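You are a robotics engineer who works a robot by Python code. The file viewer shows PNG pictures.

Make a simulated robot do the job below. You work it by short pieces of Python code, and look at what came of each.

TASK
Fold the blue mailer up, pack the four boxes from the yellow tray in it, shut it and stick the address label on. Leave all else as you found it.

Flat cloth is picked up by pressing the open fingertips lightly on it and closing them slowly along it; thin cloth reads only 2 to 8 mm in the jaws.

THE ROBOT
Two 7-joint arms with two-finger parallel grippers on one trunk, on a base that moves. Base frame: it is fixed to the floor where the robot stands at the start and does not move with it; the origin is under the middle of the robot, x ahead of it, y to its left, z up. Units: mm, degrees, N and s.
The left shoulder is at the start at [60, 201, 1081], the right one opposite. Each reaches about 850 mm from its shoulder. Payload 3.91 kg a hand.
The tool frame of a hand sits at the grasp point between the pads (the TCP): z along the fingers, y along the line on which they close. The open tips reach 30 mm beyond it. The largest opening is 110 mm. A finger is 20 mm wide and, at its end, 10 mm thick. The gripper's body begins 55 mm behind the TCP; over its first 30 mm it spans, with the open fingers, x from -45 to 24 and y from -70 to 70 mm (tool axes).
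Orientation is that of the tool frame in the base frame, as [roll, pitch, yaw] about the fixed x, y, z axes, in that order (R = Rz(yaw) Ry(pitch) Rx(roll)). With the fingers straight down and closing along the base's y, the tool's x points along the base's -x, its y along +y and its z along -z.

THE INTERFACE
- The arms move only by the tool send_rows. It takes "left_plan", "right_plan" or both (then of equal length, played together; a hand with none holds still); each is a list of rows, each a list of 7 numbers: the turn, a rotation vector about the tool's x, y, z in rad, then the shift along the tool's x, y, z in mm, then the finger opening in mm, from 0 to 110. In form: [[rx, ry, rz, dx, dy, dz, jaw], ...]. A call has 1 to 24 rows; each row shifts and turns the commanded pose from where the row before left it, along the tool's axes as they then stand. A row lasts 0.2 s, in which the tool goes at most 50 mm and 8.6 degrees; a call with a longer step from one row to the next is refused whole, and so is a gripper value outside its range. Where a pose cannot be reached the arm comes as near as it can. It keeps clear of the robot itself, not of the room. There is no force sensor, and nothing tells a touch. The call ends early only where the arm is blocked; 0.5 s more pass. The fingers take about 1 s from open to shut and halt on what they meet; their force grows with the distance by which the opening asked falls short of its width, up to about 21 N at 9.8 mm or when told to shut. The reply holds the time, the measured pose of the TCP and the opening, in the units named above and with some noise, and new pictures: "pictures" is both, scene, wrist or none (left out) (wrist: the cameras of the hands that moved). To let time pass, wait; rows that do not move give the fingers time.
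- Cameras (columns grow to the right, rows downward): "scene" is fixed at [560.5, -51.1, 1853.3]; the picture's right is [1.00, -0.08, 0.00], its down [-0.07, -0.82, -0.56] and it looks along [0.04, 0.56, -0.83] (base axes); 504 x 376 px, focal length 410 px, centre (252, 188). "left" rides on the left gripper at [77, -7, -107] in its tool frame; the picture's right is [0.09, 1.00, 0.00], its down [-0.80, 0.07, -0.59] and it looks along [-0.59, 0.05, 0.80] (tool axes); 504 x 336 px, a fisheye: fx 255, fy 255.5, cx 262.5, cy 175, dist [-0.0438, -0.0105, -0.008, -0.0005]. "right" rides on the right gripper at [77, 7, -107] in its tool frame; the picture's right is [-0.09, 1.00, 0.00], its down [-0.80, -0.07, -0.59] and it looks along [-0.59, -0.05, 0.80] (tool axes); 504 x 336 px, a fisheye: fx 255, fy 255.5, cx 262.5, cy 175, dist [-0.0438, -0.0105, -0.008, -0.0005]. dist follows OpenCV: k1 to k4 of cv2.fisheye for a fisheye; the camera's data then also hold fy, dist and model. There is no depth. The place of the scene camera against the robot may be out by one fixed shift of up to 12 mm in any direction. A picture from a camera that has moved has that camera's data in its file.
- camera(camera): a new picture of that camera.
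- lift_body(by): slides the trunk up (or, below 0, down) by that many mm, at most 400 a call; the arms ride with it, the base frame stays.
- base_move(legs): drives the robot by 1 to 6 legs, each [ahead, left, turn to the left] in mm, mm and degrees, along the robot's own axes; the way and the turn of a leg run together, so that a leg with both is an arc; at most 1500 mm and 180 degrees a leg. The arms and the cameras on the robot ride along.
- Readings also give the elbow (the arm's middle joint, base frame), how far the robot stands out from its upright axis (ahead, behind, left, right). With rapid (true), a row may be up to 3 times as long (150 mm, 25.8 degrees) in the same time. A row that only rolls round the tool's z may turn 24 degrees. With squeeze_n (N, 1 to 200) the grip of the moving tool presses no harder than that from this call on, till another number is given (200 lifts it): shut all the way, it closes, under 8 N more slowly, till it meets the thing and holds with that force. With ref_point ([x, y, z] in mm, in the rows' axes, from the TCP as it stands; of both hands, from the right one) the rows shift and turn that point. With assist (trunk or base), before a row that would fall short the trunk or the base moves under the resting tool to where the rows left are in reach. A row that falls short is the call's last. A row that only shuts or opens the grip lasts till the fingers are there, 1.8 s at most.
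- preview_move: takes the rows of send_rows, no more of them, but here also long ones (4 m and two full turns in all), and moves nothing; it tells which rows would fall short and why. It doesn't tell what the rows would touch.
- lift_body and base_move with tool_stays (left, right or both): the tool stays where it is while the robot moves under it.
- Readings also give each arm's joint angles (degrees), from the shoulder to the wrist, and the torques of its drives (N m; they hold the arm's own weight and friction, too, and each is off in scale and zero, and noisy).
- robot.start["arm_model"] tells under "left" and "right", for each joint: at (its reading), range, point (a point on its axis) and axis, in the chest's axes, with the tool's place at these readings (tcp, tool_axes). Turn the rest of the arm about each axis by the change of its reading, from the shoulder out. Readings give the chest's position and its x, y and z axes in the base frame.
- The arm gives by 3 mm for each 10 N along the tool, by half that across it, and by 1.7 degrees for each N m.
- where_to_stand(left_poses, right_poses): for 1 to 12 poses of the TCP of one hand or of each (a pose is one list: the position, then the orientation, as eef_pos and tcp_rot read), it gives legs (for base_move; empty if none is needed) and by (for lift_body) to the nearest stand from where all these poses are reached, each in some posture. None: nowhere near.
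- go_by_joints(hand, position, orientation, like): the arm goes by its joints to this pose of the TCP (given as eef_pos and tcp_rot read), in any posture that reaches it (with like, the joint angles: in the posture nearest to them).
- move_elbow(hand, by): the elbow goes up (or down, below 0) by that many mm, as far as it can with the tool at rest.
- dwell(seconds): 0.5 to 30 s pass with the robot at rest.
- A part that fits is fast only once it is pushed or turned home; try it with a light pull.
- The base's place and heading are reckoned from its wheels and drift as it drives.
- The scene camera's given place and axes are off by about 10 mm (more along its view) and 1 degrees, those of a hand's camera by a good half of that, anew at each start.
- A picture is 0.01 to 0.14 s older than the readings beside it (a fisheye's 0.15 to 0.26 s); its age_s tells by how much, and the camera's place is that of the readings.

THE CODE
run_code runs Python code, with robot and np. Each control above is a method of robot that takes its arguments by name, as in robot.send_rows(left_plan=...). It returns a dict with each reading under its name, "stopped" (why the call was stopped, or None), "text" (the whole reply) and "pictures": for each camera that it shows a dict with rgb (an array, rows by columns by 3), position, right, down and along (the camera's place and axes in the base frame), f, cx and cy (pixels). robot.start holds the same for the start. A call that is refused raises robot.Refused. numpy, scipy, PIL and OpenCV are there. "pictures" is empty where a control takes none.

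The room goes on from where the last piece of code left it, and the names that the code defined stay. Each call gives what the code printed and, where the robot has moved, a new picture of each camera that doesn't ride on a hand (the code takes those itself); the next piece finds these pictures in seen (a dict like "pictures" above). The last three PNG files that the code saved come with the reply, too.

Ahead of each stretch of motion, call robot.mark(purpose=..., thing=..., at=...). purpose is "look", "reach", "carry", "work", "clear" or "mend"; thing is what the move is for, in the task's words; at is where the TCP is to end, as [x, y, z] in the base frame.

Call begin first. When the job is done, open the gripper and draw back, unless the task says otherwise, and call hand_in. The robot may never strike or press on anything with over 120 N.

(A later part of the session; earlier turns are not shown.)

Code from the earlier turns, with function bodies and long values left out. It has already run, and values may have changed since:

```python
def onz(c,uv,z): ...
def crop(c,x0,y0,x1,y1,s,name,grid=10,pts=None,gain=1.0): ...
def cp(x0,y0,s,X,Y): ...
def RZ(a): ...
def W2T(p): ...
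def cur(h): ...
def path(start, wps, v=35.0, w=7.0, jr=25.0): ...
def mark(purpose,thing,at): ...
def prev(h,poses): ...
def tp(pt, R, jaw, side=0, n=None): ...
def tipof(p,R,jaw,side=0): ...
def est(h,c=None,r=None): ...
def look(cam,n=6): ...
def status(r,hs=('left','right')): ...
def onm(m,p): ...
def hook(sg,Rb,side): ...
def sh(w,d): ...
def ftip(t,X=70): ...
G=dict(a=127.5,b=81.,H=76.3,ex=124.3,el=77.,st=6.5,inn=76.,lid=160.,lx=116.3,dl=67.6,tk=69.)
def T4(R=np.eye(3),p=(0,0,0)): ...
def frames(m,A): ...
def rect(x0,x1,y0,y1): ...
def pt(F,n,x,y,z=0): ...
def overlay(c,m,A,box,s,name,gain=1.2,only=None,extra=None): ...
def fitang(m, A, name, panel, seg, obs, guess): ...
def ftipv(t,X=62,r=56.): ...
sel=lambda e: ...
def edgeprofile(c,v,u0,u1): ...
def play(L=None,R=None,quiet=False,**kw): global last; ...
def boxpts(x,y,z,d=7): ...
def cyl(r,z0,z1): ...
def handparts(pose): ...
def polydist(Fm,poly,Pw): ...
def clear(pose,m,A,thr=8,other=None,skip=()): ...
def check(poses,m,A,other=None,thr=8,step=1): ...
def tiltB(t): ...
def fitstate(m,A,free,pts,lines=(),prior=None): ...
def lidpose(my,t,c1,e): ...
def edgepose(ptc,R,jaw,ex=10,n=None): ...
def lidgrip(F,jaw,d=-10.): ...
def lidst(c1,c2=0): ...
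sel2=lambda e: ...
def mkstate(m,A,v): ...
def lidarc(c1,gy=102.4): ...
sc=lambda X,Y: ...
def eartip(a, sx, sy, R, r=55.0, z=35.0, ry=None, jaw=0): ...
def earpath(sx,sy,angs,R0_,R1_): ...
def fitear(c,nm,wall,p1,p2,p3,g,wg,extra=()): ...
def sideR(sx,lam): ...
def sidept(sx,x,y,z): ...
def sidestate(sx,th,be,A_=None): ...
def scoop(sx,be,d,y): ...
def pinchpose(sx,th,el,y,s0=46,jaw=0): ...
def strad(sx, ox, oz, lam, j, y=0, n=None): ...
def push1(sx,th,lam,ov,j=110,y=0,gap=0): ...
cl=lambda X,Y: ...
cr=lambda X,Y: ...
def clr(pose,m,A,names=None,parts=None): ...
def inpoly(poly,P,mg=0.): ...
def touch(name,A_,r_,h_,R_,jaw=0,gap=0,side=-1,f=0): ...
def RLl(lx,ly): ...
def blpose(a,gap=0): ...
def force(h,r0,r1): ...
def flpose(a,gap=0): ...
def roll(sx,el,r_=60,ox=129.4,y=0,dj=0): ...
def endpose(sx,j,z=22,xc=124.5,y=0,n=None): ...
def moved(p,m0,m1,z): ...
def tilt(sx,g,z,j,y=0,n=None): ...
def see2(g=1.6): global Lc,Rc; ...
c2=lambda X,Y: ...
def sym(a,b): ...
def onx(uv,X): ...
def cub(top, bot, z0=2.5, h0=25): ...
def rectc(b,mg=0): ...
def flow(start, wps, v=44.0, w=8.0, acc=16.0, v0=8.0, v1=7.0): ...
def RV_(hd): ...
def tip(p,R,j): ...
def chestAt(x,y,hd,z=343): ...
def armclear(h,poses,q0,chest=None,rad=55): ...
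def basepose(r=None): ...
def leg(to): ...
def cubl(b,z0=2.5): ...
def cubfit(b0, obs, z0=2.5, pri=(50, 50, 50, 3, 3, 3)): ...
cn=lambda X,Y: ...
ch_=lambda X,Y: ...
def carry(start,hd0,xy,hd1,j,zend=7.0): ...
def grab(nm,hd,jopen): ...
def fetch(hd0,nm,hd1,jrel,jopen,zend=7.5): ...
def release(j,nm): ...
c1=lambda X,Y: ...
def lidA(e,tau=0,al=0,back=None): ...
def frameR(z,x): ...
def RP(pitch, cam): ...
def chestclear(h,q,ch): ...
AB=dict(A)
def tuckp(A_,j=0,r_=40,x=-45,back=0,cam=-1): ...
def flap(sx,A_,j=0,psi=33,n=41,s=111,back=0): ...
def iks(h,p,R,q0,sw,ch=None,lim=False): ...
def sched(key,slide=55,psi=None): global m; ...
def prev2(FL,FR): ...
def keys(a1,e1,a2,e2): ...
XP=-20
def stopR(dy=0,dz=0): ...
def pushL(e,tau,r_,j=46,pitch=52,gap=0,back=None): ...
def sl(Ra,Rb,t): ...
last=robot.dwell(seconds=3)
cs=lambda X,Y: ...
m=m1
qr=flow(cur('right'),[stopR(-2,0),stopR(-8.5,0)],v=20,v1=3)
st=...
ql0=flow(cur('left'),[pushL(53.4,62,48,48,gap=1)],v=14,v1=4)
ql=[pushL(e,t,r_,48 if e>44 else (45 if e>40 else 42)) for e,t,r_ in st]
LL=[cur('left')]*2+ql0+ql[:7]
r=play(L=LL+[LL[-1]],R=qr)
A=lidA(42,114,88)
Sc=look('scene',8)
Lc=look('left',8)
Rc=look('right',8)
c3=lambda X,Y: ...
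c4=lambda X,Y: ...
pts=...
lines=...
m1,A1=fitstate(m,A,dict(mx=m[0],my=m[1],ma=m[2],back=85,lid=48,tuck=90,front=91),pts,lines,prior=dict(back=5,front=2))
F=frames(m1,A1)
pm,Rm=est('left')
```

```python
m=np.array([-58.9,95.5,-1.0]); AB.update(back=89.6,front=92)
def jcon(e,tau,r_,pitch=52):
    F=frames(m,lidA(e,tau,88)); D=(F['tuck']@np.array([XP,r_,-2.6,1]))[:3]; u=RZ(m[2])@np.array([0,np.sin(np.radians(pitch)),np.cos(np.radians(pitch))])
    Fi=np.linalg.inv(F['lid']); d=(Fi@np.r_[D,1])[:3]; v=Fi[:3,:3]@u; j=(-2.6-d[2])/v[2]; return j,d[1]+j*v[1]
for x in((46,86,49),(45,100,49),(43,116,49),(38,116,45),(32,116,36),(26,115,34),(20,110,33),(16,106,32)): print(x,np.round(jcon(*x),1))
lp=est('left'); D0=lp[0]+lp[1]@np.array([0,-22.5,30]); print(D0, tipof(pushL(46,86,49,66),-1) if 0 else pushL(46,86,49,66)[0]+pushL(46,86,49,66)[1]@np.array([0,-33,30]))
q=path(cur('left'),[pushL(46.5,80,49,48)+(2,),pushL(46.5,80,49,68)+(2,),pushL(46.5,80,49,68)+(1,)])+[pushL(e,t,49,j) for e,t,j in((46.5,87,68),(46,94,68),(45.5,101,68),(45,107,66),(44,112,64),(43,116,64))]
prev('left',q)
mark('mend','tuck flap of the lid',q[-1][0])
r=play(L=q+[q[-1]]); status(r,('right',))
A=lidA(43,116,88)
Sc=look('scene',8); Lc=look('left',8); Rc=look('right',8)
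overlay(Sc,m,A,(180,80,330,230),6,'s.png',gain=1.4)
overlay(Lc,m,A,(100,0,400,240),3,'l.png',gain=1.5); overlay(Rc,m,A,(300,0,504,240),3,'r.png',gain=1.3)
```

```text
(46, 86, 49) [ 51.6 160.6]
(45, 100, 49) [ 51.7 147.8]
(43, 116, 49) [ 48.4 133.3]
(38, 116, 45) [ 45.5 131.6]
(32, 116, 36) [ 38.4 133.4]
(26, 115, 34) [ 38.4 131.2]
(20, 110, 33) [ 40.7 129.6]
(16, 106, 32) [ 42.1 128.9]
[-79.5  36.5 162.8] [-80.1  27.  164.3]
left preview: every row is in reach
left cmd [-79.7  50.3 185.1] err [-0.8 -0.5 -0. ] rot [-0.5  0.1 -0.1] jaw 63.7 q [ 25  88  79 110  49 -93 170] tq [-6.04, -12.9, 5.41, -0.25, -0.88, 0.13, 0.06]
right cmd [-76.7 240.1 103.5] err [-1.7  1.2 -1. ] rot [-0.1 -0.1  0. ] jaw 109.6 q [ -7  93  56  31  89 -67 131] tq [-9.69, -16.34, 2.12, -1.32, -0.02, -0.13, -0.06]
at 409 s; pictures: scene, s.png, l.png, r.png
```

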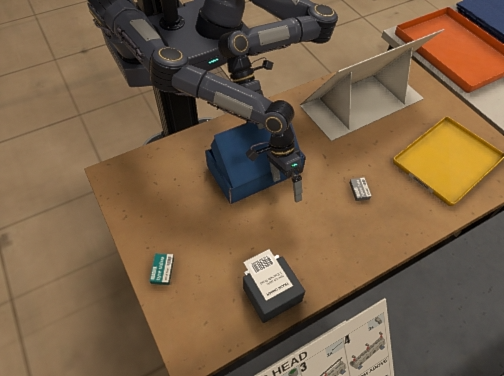

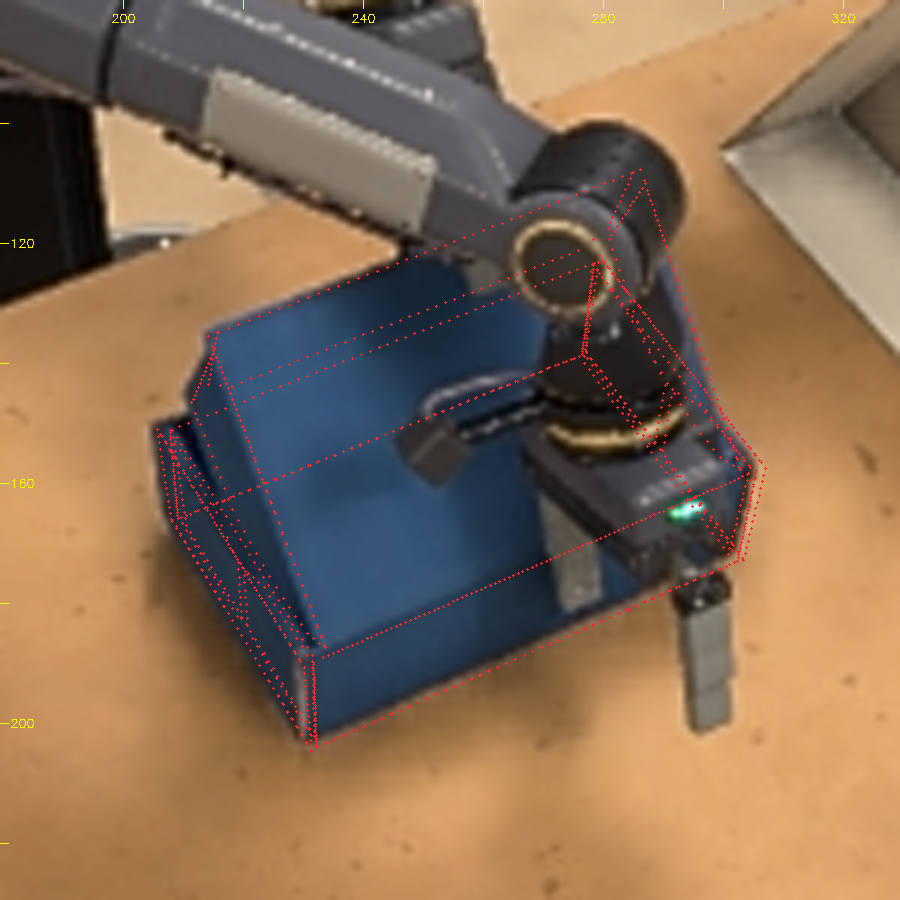

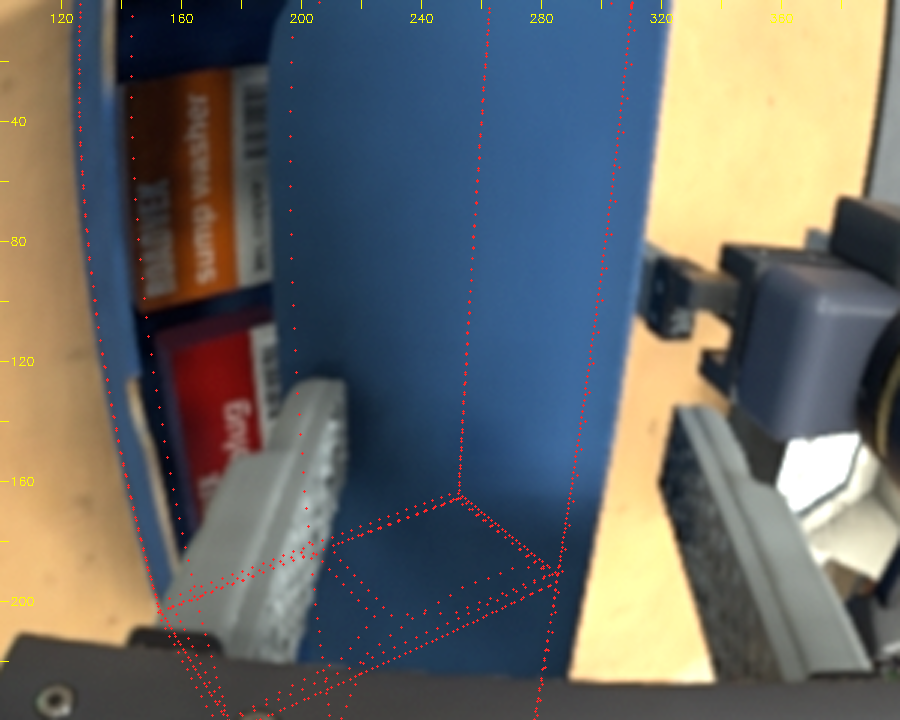

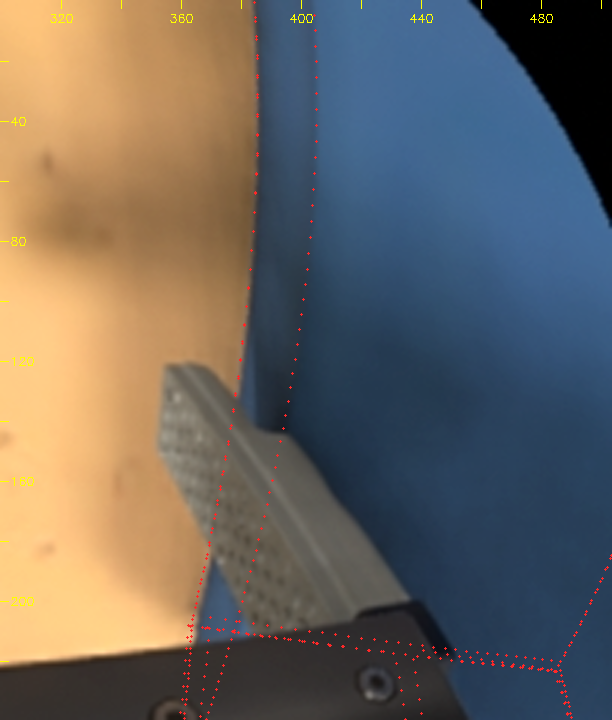

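```python
import inspect
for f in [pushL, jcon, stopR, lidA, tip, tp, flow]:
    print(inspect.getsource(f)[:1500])
S=look('scene'); Lc=look('left'); Rc=look('right')
crop(S,150,60,330,200,6,'s.png',grid=20)
crop(Lc,0,0,504,336,2,'l.png',grid=20)
crop(Rc,0,0,504,336,2,'r.png',grid=20)
print(G)
```

```text
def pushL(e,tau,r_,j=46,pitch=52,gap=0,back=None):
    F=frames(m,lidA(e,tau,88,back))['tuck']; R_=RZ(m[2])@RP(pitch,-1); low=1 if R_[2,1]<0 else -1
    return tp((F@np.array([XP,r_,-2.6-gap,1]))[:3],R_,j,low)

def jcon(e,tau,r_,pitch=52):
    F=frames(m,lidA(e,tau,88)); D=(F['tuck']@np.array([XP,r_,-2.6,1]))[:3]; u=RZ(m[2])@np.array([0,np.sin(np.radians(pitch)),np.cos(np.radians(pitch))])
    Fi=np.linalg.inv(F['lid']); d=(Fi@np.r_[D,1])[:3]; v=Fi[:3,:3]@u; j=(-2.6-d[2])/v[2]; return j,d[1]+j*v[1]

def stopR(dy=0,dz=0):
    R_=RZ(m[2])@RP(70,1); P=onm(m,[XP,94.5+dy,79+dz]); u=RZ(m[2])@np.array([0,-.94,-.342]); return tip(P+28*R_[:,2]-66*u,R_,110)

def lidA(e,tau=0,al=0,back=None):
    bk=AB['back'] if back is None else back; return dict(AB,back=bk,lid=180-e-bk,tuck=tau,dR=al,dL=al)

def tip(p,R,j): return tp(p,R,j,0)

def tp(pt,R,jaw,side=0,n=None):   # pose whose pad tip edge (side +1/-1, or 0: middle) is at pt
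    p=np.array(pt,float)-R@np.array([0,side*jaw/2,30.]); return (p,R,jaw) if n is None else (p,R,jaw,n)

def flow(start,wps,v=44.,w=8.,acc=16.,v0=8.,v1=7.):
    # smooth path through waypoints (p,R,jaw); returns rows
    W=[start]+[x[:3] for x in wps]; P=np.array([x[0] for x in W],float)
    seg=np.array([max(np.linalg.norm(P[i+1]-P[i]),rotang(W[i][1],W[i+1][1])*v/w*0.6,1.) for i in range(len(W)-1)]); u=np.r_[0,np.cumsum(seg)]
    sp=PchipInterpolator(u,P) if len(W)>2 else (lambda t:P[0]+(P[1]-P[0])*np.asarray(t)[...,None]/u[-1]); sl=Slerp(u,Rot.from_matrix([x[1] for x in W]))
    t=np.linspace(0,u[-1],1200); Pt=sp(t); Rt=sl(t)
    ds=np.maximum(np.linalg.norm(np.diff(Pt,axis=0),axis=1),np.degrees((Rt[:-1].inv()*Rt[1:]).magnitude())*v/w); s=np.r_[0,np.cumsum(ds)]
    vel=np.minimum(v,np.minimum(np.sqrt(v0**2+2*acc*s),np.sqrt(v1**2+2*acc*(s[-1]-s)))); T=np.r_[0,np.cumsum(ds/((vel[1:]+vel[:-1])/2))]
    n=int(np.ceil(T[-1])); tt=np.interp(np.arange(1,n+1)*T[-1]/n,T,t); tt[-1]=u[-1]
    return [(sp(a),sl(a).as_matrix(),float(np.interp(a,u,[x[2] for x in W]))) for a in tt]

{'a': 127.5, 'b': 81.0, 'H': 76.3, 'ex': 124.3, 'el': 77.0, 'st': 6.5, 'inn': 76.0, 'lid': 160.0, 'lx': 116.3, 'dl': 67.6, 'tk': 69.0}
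at 409 s; pictures: s.png, l.png, r.png
```

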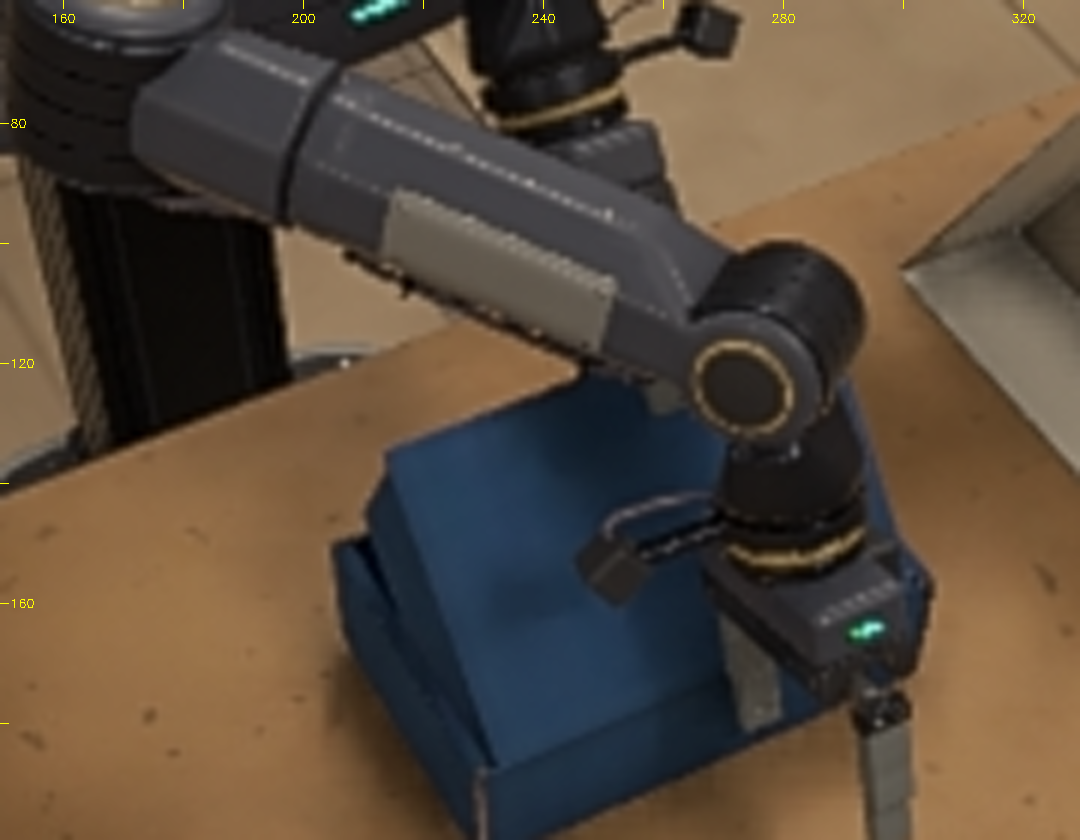

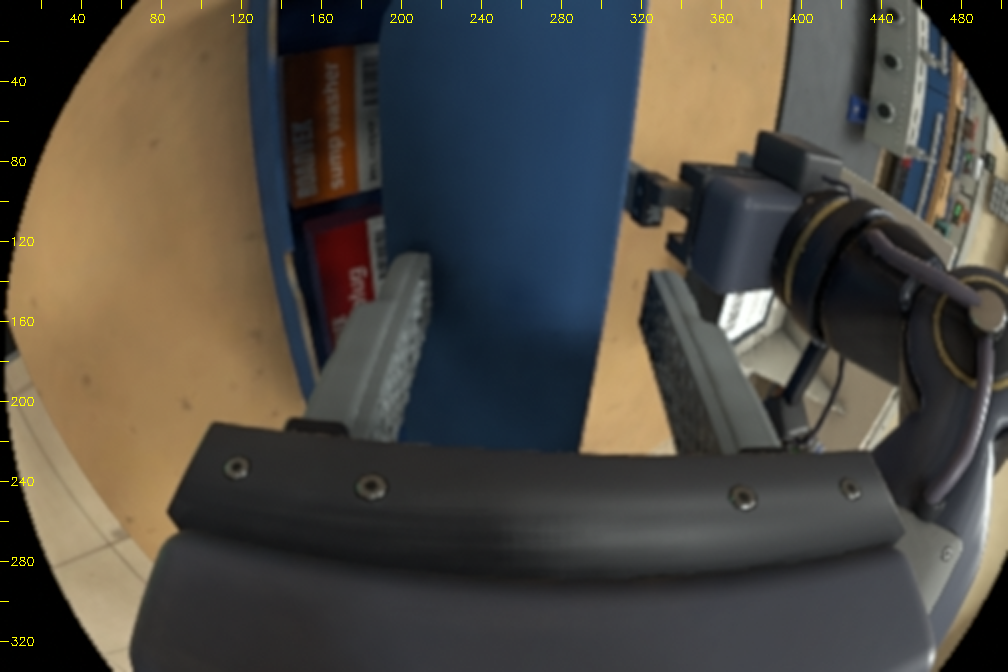

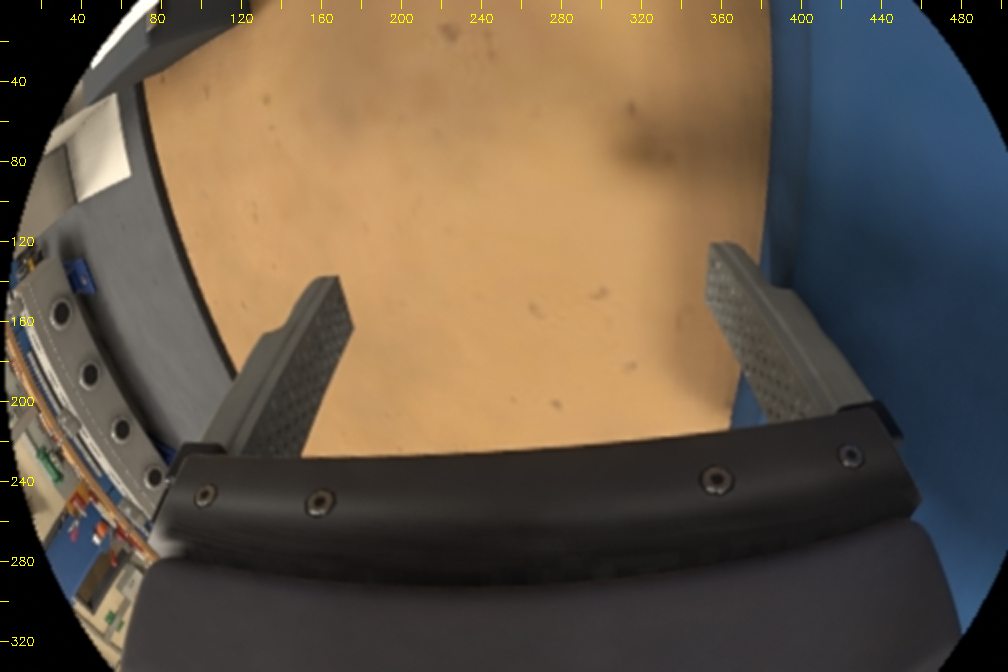

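```python
c6=lambda X,Y:cp(150,60,6,X,Y)
A0=lidA(44,112,88)
pts=[(S,c6(387,455),'lid',(116.3,160,-2.6))]
lines=[(Lc,cl(*p),'lid',(-100,160,-2.6),(100,160,-2.6)) for p in [(643,5),(625,160),(603,320),(582,445)]]+[(Lc,cl(*p),'tuck',(-100,69,-2.6),(100,69,-2.6)) for p in [(379,5),(381,100),(385,235)]]
mm,AA=fitstate(m,A0,{'lid':A0['lid'],'tuck':112},pts,lines)
print('e',180-AA['lid']-AA['back'])
overlay(Lc,mm,AA,(0,0,504,336),2,'l.png')
overlay(S,mm,AA,(150,60,330,220),6,'s.png')
overlay(Rc,mm,AA,(0,0,504,336),2,'r.png')
p,R,j=cur('left'); low=p+R@np.array([0,-j/2,30]); up=p+R@np.array([0,j/2,30]); F=frames(mm,AA)
print(low,up, (np.linalg.inv(F['tuck'])@np.r_[low,1])[:3], (np.linalg.inv(F['lid'])@np.r_[up,1])[:3])
```

```text
{'lid': 46.8, 'tuck': 112.5} rms 0.59 max 1.2
e 43.60358353771662
[-79.8  43.6 141.7] [-78.9  94.  181.1] [-20.   50.6   0.3] [-20.  131.  -16.7]
at 409 s; pictures: l.png, s.png, r.png
```

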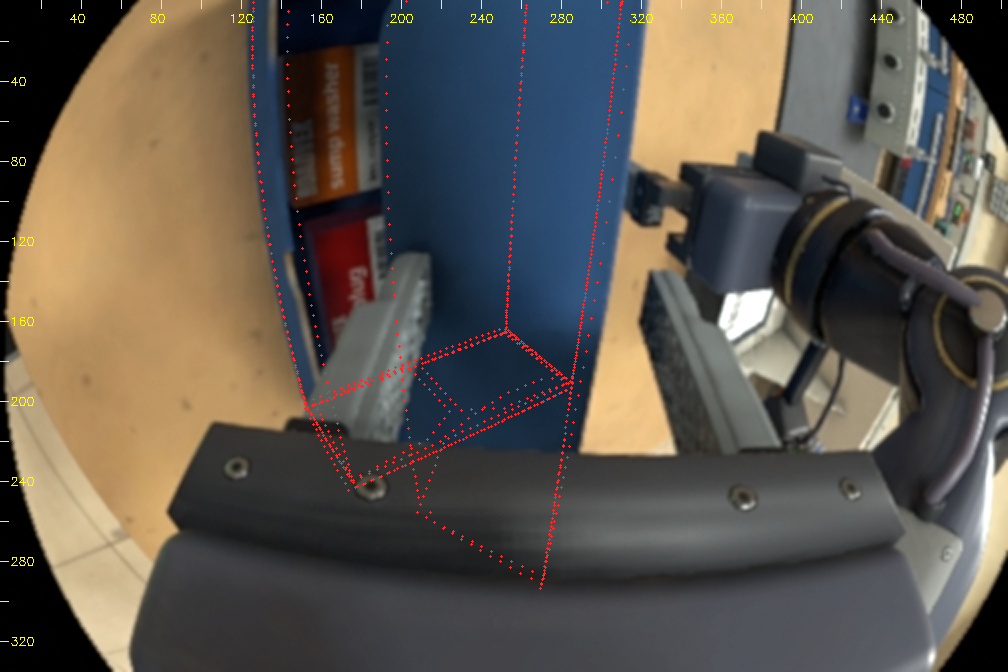

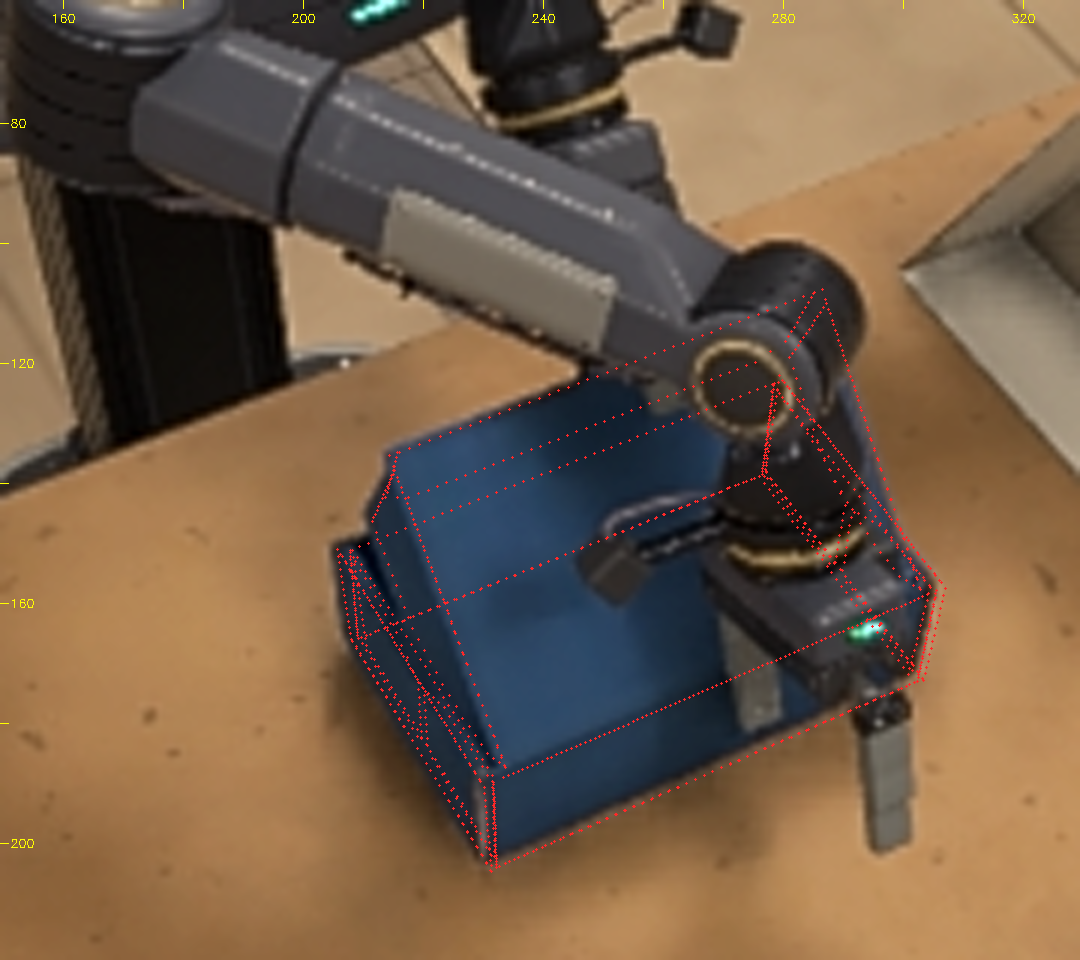

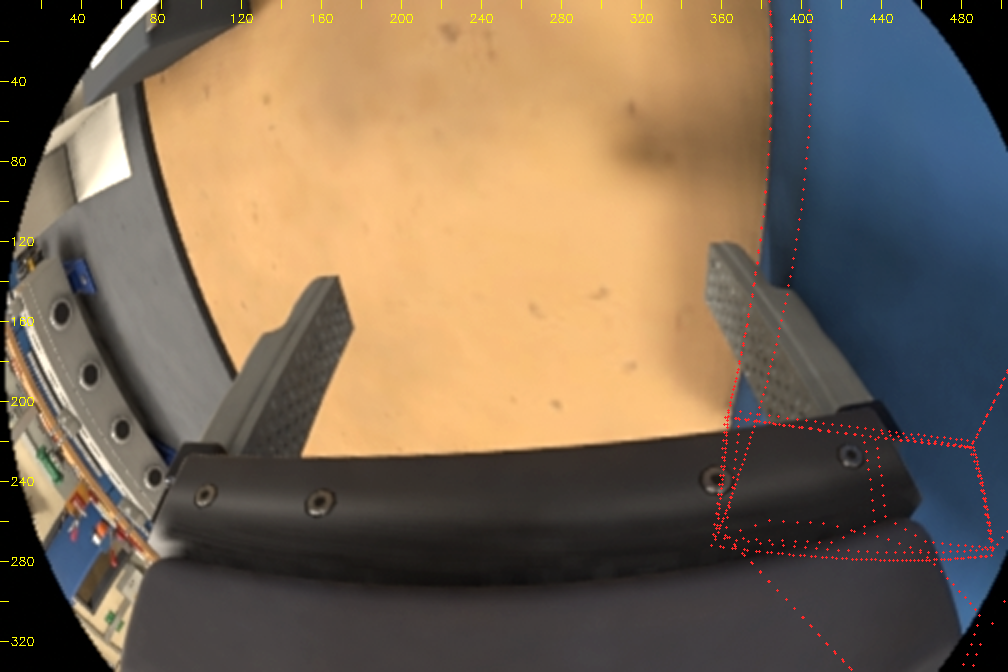

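```python
names=[k for k,v in globals().items() if not k.startswith('_') and not callable(v) and not inspect.ismodule(v)]
print(names)
for k in names:
    v=globals()[k]
    if isinstance(v,dict) and any(x in v for x in ('orange','red','green','purple')): print(k,v)
```

```text
['robot', 'seen', 'k', 'p', 'im', 'c', 'r', 'q', 'S0', 'L0', 'R0', 'pairs', 'a', 'b', 'rb', 'obs', 'C0', 'res', 'x0', 's', 'cov', 'SADJ', 'ZT', 'Sa', 'ctr', 'd', 'ang', 'ex', 'ey', 'S0b', 'La', 'Ra', 'z', 'CTR', 'EX', 'EY', 'hd', 'p0', 'w1', 'w2', 'w3', 'legs', 'last', 'S1', 'L1', 'R1', 'RD', 'pts', 'P', 'a1', 'TO', 'TR', 'CMD', 'LOG', 'L2', 'bl', 'S2', 'h', 'ims', 'img', 'sy', 'x', 'ST', 'nm', 'AM', 'R', 'cp_', 'cR', 'ch', 'qr', 'ql', 'e', 't', 'qL', 'qR', 'ps', 'L3', 'R3', 'S3', 'r_drive', 'r_', 'PN', 'P0', 'views', 'fing', 's1', 'it', 'X', 'M', 'E', 'ob', 'm', 'oo', 'j', 'uv', 'gx', 'gy', 'u0', 'hw', 'w', 'med', 'yy', 'xx', 's2', 'XC', 'DIM', 'cw', 'RL', 'RF', 'Lc', 'Rc', 'pr', 'Rr', 'pl', 'Rl', 'dz', 'R0_', 'Sc', 'L4', 'R4', 'S4', 'ZB', 'D', 'PD', 'BM', 'FKB', 'jl', 'c0', 'pl2', 'SCT', 'ms', 'ml', 'mr', 'RLa', 'J', 'dt', 'm2', 'RLp', 'RRp', 'wl', 'wr', 'n', 'wl2', 'wr2', 'YH', 'G', 'EAR', 'DUST', 'POLY', 'RV', 'R_a', 'RV1', 'pr2', 'BODY', 'WR', 'CAMP', 'SIGN', 'YE', 'RDU', 'q0', 'F', 'Rm', 'er', 'A', 'RH', 'g', 'pre', 'later', 'p_', 'm_', 'A_', 'g0', 'gm', 'doff', 'RHo', 'st', 'i', 's_', 'pe', 'Re', 'g1', 'g2', 'lines', 'RE', 'RE2', 'st_', 'R_', 'q1', 'angs', 'q2', 'A0', 'A1', 'back', 'REF', 'stF', 'preR', 'RLh', 'bs', 'els', 'm0', 'pm', 'tipm', 'ths', 'ths2', 'els2', 'q3', 'p1', 'th', 'be', 'm1', 'qa', 'qb', 'el', 'REL', 'REL2', 'REFL', 'Zm', 'qe', 's0_', 'lx', 'ly', 'ro', 'o', 'h_', 'ka', 'kb', 'up', 'rfree', 'pc', 'Rc_', 'qf', 'A2', 'qq', 'hov', 'R0v', 'lfree', 'Rc0', 'r0', 'sc_', 'edge',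 'l0', 'Lc0', 'mT', 'ts', 'zs', 'X0', 'BX', 'y', 'Sc0', 'Lhi', 'qc', 'qf2', 'q_', 'PRN', 'LAB', 'AB', 'tests', 'Y0', 'zc', 'ST2', 'e0', 'hl', 'hr', 'taus', 'qt', 'qfl', 'mm', 'qcl', 'Rlab', 'Llab', 'gl', 'gr', 'sg', 'als', 'FL', 'FR', 'SA', 'SM', 'a_', 'idx', 'sw', 'K', 'XP', 'sL', 'sR', 'br', 'hL', 'hR', 'e_', 'ql0', 'LL', 'lp', 'D0', 'S', 'AA', 'low']
BX {'purple': array([-733.4,  319.9,  114. ,   75. ,   52.6,   17.5]), 'red': array([-606.8,  370.7,  110.3,   91.7,   46.5,   19.9]), 'orange': array([-529.4,  360.3,   91.1,   79.3,   54.2,   17.1]), 'green': array([-700.9,  437.9, -160.4,   72.4,   44.8,   18. ]), 'tray': array([-632.3,  368.5, -168.9,  298.8,  223.1,   15.5])}
at 409 s; pictures: none, as the robot has not moved
```

```python
crop(Lc,110,0,220,200,6,'l.png',grid=10,gain=2.0)
for uv in [(141,28),(144,100),(152,110),(158,150),(161,170)]:
    print(uv,onz(Lc,uv,20))
for uv in [(137,10),(138,60),(143,125),(135,10),(136,60),(141,125),(123,10),(124,60),(131,125)]:
    print(uv,onz(Lc,uv,79))
```

```text
(141, 28) [[-149.9   28.5   20. ]]
(144, 100) [[-77.   25.6  20. ]]
(152, 110) [[-64.1  32.4  20. ]]
(158, 150) [[-17.   31.8  20. ]]
(161, 170) [[ 9.4 30.6 20. ]]
(137, 10) [[-166.1   14.1   79. ]]
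(138, 60) [[-128.1   13.5   79. ]]
(143, 125) [[-76.9  10.9  79. ]]
(135, 10) [[-166.4   12.7   79. ]]
(136, 60) [[-128.4   12.    79. ]]
(141, 125) [[-77.4   9.3  79. ]]
(123, 10) [[-168.4    3.9   79. ]]
(124, 60) [[-130.7    3.2   79. ]]
(131, 125) [[-80.1   1.4  79. ]]
at 409 s; pictures: l.png
```

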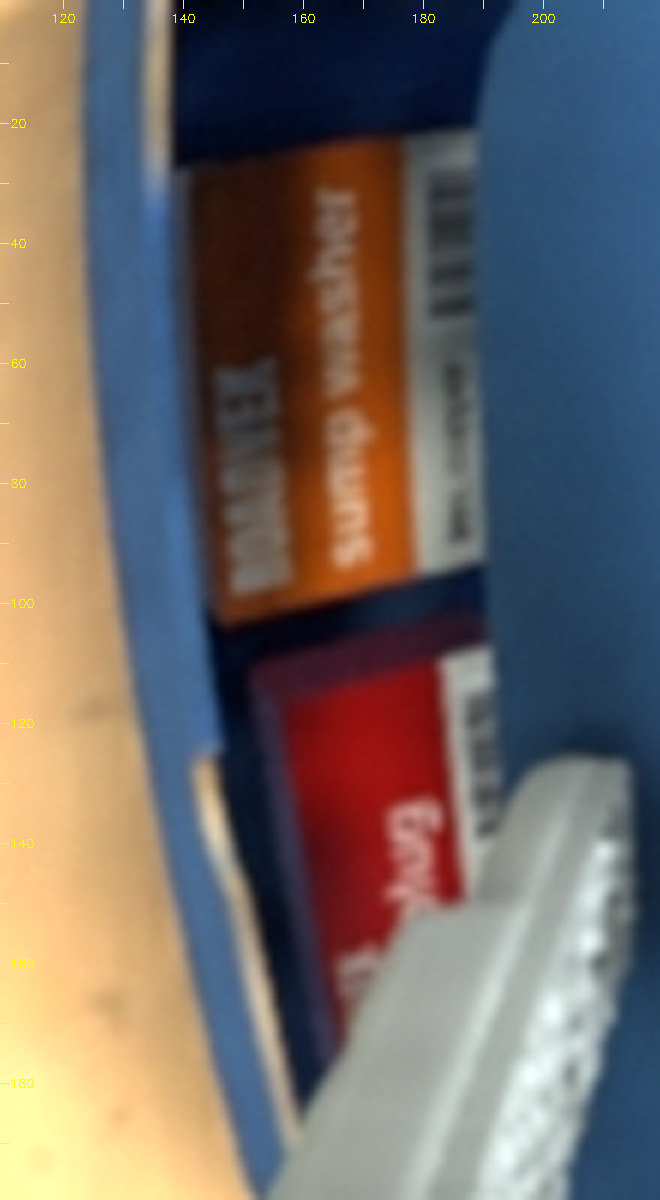

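```python
st=[(43,116,49),(38,118,45),(33,119,38),(29,119,35),(24,117,34),(20,113,33),(16,109,32)]
for s_ in st:
    j,dl=jcon(*s_); P_=pushL(*s_,j); low=P_[0]+P_[1]@np.array([0,-j/2,30]); lo2=P_[0]+P_[1]@np.array([0,-j/2-10,30])
    F=frames(m,lidA(s_[0],s_[1],88)); print(s_,round(j,1),round(dl,1),'TCP',P_[0],'low tip',low,'outer',lo2,'tuck tip',pt(F,'tuck',XP,69,-2.6))
W=[pushL(*s_,jcon(*s_)[0]) for s_ in st]
Q=path(cur('left'),[W[0]+(2,)]+[w+(2,) for w in W[1:]])
prev('left',Q)
```

```text
(43, 116, 49) 48.4 133.3 TCP [-79.8  44.2 180.3] low tip [-79.8  43.6 141.7] outer [-79.9  35.7 135.6] tuck tip [-79.9  37.7 122.6]
(38, 118, 45) 44.9 130.3 TCP [-79.9  40.1 170.8] low tip [-79.9  40.9 133.3] outer [-80.   33.1 127.2] tuck tip [-79.9  36.8 109.7]
(33, 119, 38) 39.2 131.1 TCP [-80.   34.9 163.8] low tip [-79.9  38.  128.1] outer [-80.   30.1 122. ] tuck tip [-79.9  35.8  97.2]
(29, 119, 35) 37.4 130.7 TCP [-80.   31.1 156.4] low tip [-80.   34.9 121.3] outer [-80.1  27.  115.1] tuck tip [-80.   34.9  87.3]
(24, 117, 34) 38.6 128.8 TCP [-80.1  27.1 145.2] low tip [-80.   30.4 109.7] outer [-80.2  22.5 103.5] tuck tip [-80.   32.2  74.7]
(20, 113, 33) 40.1 128.3 TCP [-80.2  23.5 136.3] low tip [-80.1  26.2 100.3] outer [-80.3  18.3  94.2] tuck tip [-80.1  28.1  64.4]
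(16, 109, 32) 41.7 127.6 TCP [-80.2  20.6 127.2] low tip [-80.2  22.7  90.7] outer [-80.3  14.8  84.6] tuck tip [-80.1  24.6  53.8]
left preview: every row is in reach
at 409 s; pictures: scene
```

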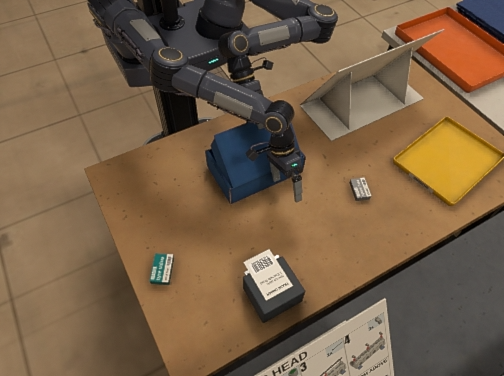

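```python
r0=last
mark('work','lid and tuck of the blue mailer',W[3][0])
Q=path(cur('left'),[W[0]+(2,),W[1]+(3,),W[2]+(3,),W[3]+(2,),W[3]+(1,)])
r=play(L=Q); print(force('left',r0,r))
S=look('scene'); Lc=look('left')
A0=lidA(29,116,88)
overlay(Lc,m,A0,(0,0,504,336),2,'l.png'); crop(Lc,60,0,400,260,3,'l2.png',grid=20,gain=1.4)
overlay(S,m,A0,(150,60,330,220),6,'s.png')
```

```text
left cmd [-80.   31.1 156.4] err [-0.5 -1.1  0.9] rot [ 0.2 -0.   0.2] jaw 39.4 q [ 27  92  76 114  43 -95 173] tq [-5.16, -12.05, 4.88, 0.28, -0.5, 0.29, -0.09]
[-1.  -2.  -1.5]
at 411 s; pictures: scene, l.png, l2.png, s.png
```

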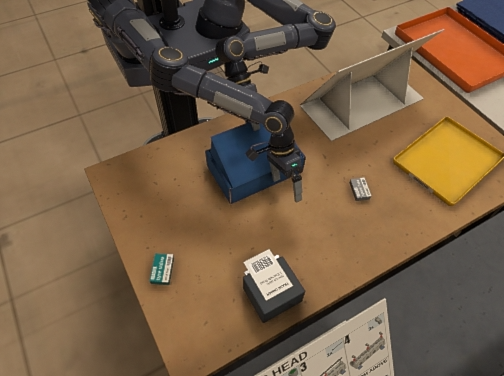

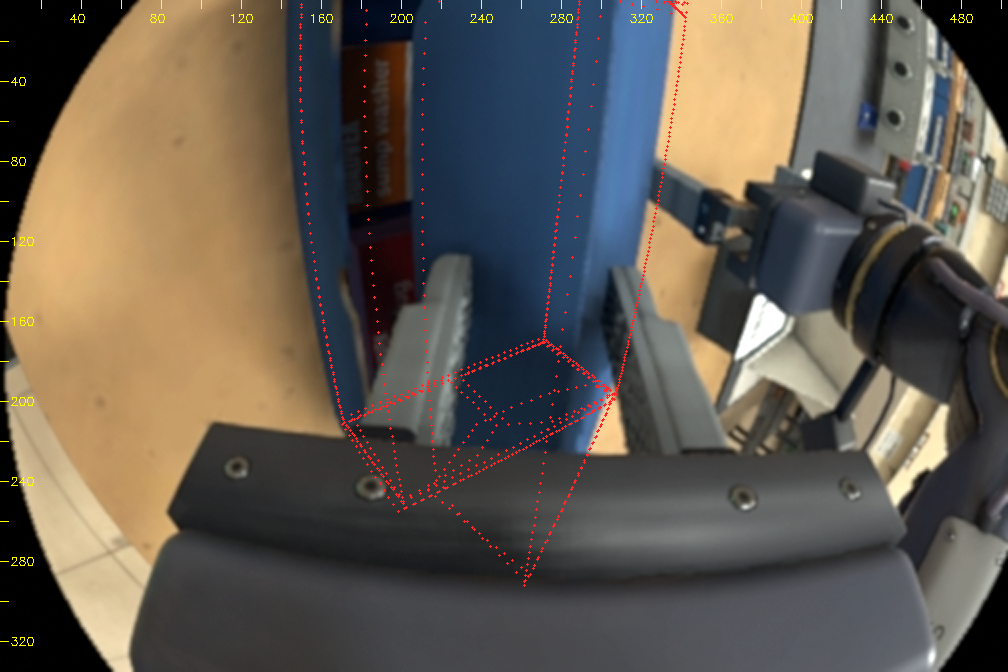

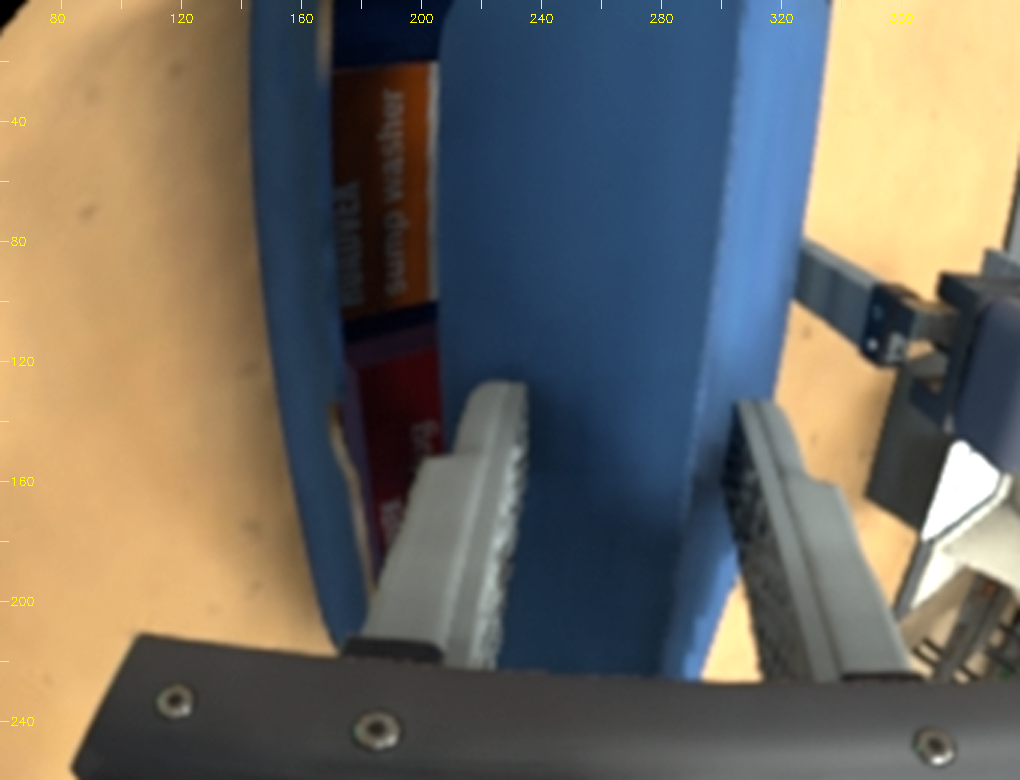

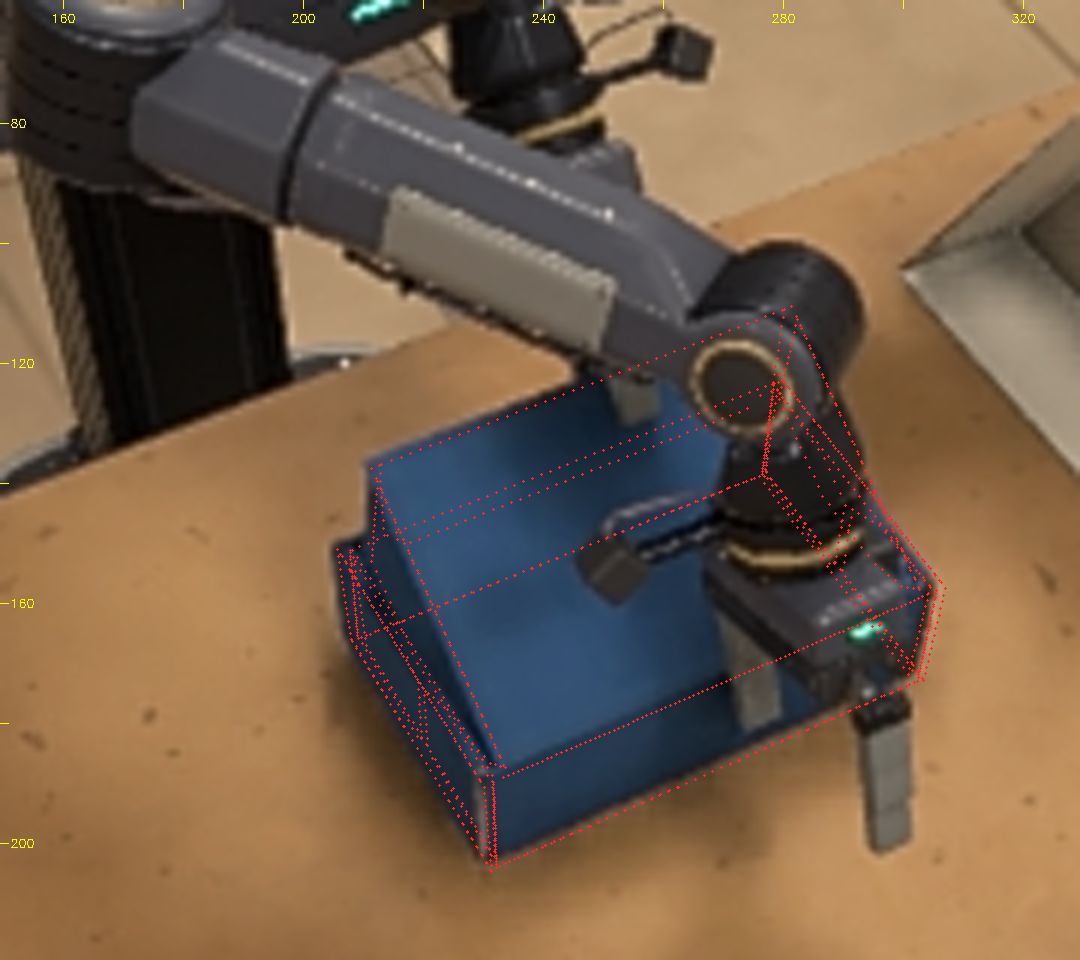

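```python
print(onz(Lc,(206,80),88),onz(Lc,(170,40),79),onz(Lc,(172,100),79))
r0=last
W5=pushL(19.5,112,33,jcon(19.5,112,33)[0]); print(W5[0],W5[2])
mark('work','lid and tuck of the blue mailer',W5[0])
Q=path(cur('left'),[W[4]+(2,),W5+(2,),W5+(1,)])
r=play(L=Q); print(force('left',r0,r))
S=look('scene'); Lc=look('left')
A0=lidA(20,108,88)
overlay(Lc,m,A0,(0,0,504,336),2,'l.png'); crop(Lc,60,0,400,260,3,'l2.png',grid=20,gain=1.4)
overlay(S,m,A0,(150,60,330,220),6,'s.png')
```

```text
[[-112.    30.8   88. ]] [[-140.9   10.5   79. ]] [[-100.4    9.6   79. ]]
[-80.2  22.9 135.1] 40.51623301757616
left cmd [-80.2  22.9 135.1] err [-1.1  0.5  0.5] rot [ 0.1 -0.1  0.2] jaw 42.7 q [ 29  96  74 115  38 -95 173] tq [-5.14, -12.1, 5.24, 1.2, -0.55, 0.03, -0.03]
[-1.2 -3.   2.2]
at 413 s; pictures: scene, l.png, l2.png, s.png
```

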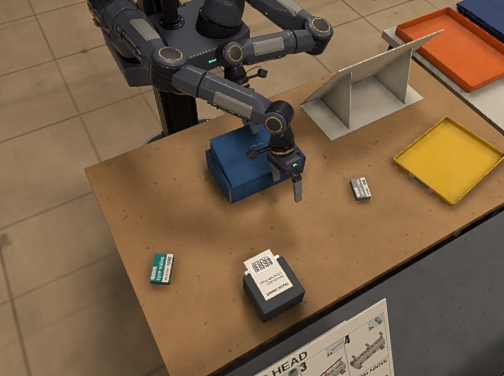

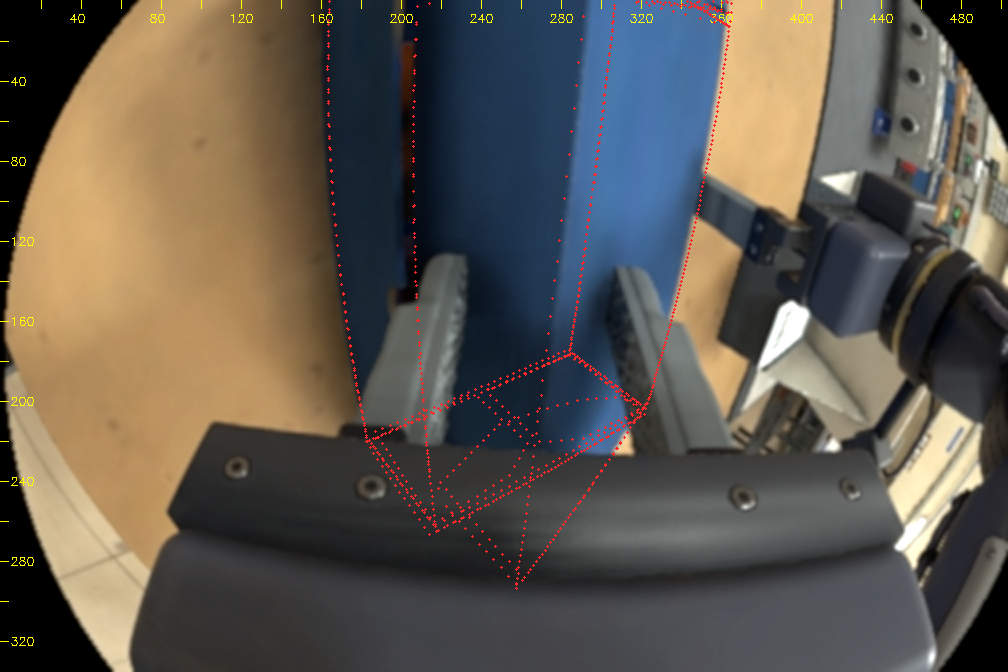

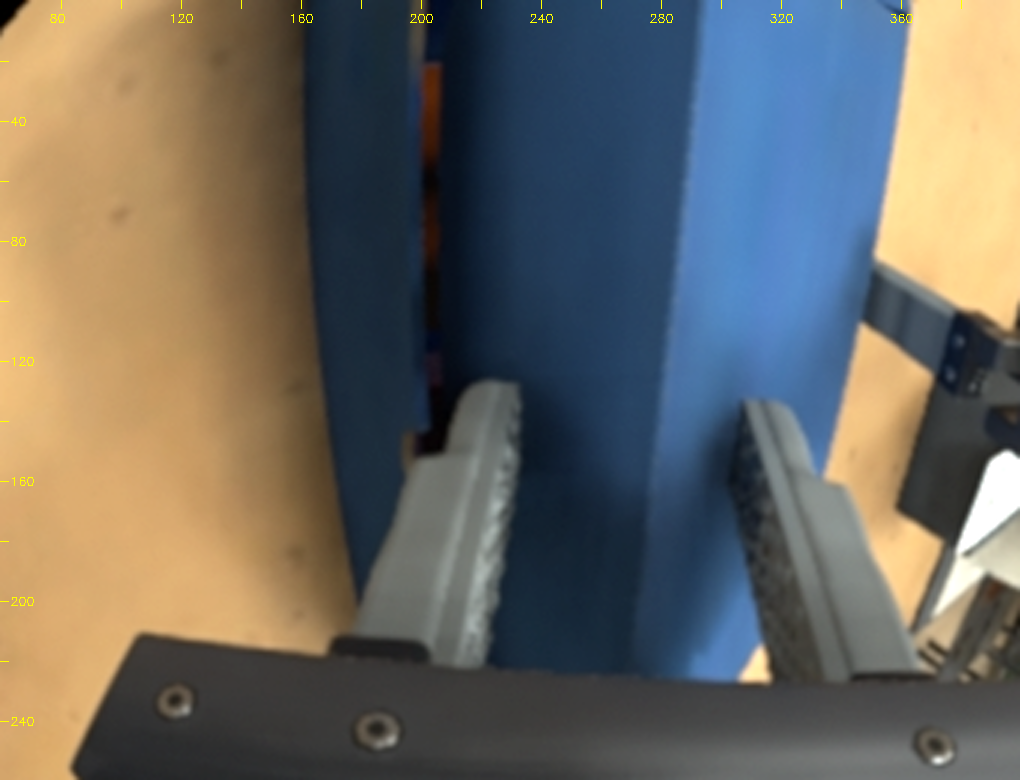

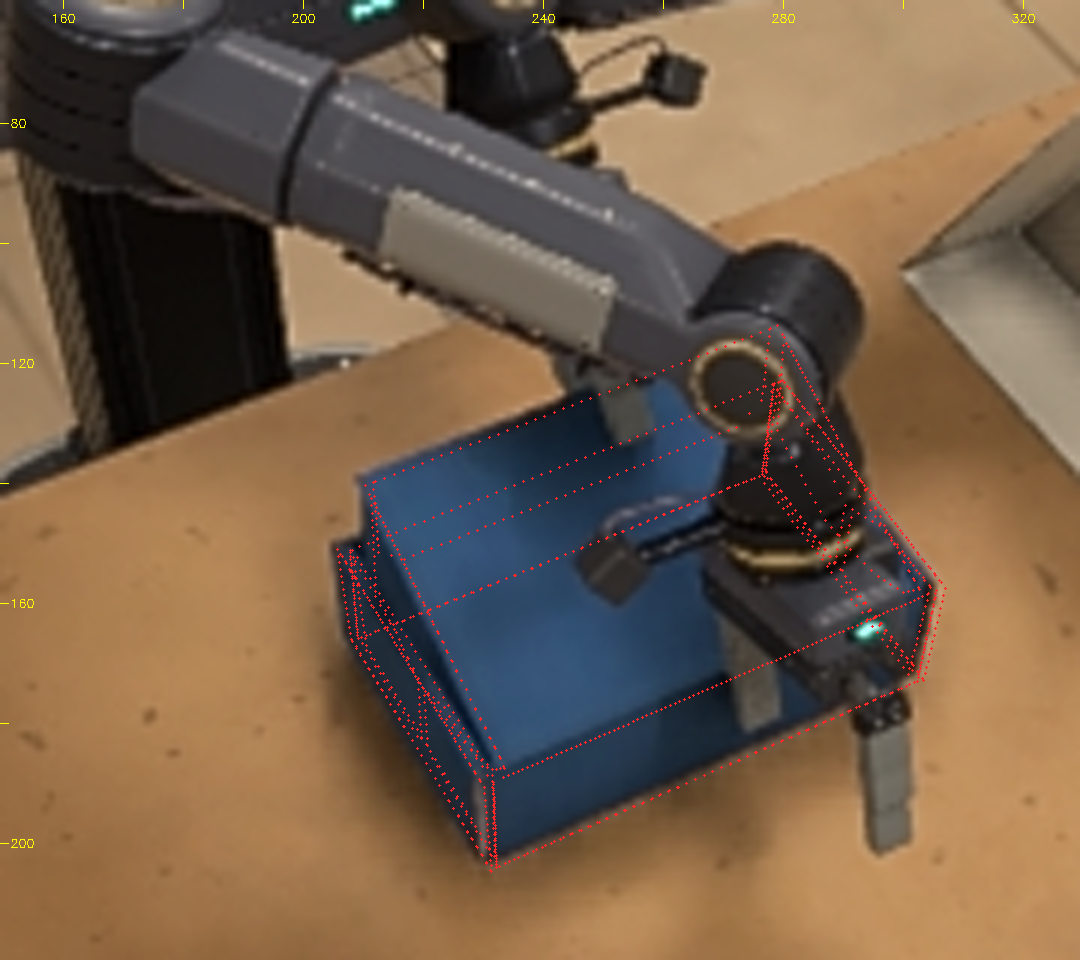

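```python
RLd=cur('left')[1].copy()
def lidp(e,j,d=128.2,x=XP):
    F=frames(m,lidA(e,90,88)); return tp(pt(F,'lid',x,d,-2.6),RLd,j,1)
print(lidp(19.5,40.5)[0],cur('left')[0])
Q=path(cur('left'),[lidp(19,84)+(6,),lidp(15,92)+(2,),lidp(10,92)+(2,),lidp(5,92)+(2,),lidp(1,92)+(3,),lidp(1,92)+(1,)])
for q_ in Q: print((q_[0]+q_[1]@[0,-q_[2]/2,30])[1:],(q_[0]+q_[1]@[0,q_[2]/2,30])[1:])
prev('left',Q)
```

```text
[-80.2  23.  135.1] [-80.2  22.9 135.1]
[19.6 94.4] [ 57.3 123.8]
[13.9 89.7] [ 57.2 123.6]
[ 8.1 85.1] [ 57.2 123.4]
[ 2.4 80.5] [ 57.1 123.3]
[-3.4 75.8] [ 57.1 123.1]
[-9.2 71.2] [ 57.  122.9]
[-13.7  64.5] [ 55.6 118.6]
[-18.3  57.7] [ 54.2 114.4]
[-19.6  52.3] [ 52.9 109. ]
[-20.9  46.9] [ 51.6 103.5]
[-21.7  41.4] [50.7 98. ]
[-22.6  35.8] [49.9 92.5]
[-22.8  32.8] [49.7 89.5]
[-23.   29.9] [49.5 86.5]
[-23.2  26.9] [49.3 83.5]
[-23.2  26.9] [49.3 83.5]
left preview: every row is in reach
at 413 s; pictures: scene
```

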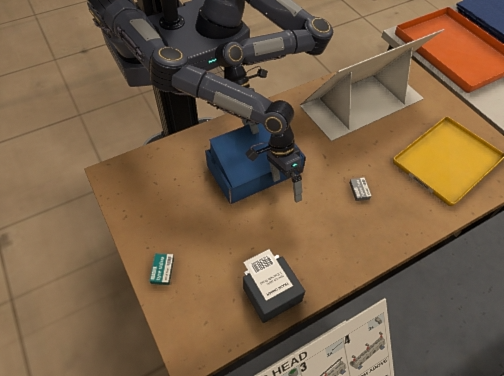

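```python
r0=last
mark('work','lid of the blue mailer',Q[-1][0])
r=play(L=Q); print(force('left',r0,r))
S=look('scene'); Lc=look('left')
A0=lidA(1,90,88)
overlay(Lc,m,A0,(0,0,504,336),2,'l.png'); crop(Lc,120,0,460,260,3,'l2.png',grid=20,gain=1.4)
crop(S,190,110,320,215,8,'s.png',grid=20,gain=1.4)
```

```text
left cmd [-80.7  -5.5  78.9] err [-0.5 -0.2 -0.2] rot [ 0.1 -0.   0.1] jaw 92.2 q [ 34 106  68 117  27 -96 173] tq [-4.62, -9.63, 4.16, 2.33, -0.19, 0.07, 0.02]
[ 0.2 -4.7 -2.2]
at 416 s; pictures: scene, l.png, l2.png, s.png
```

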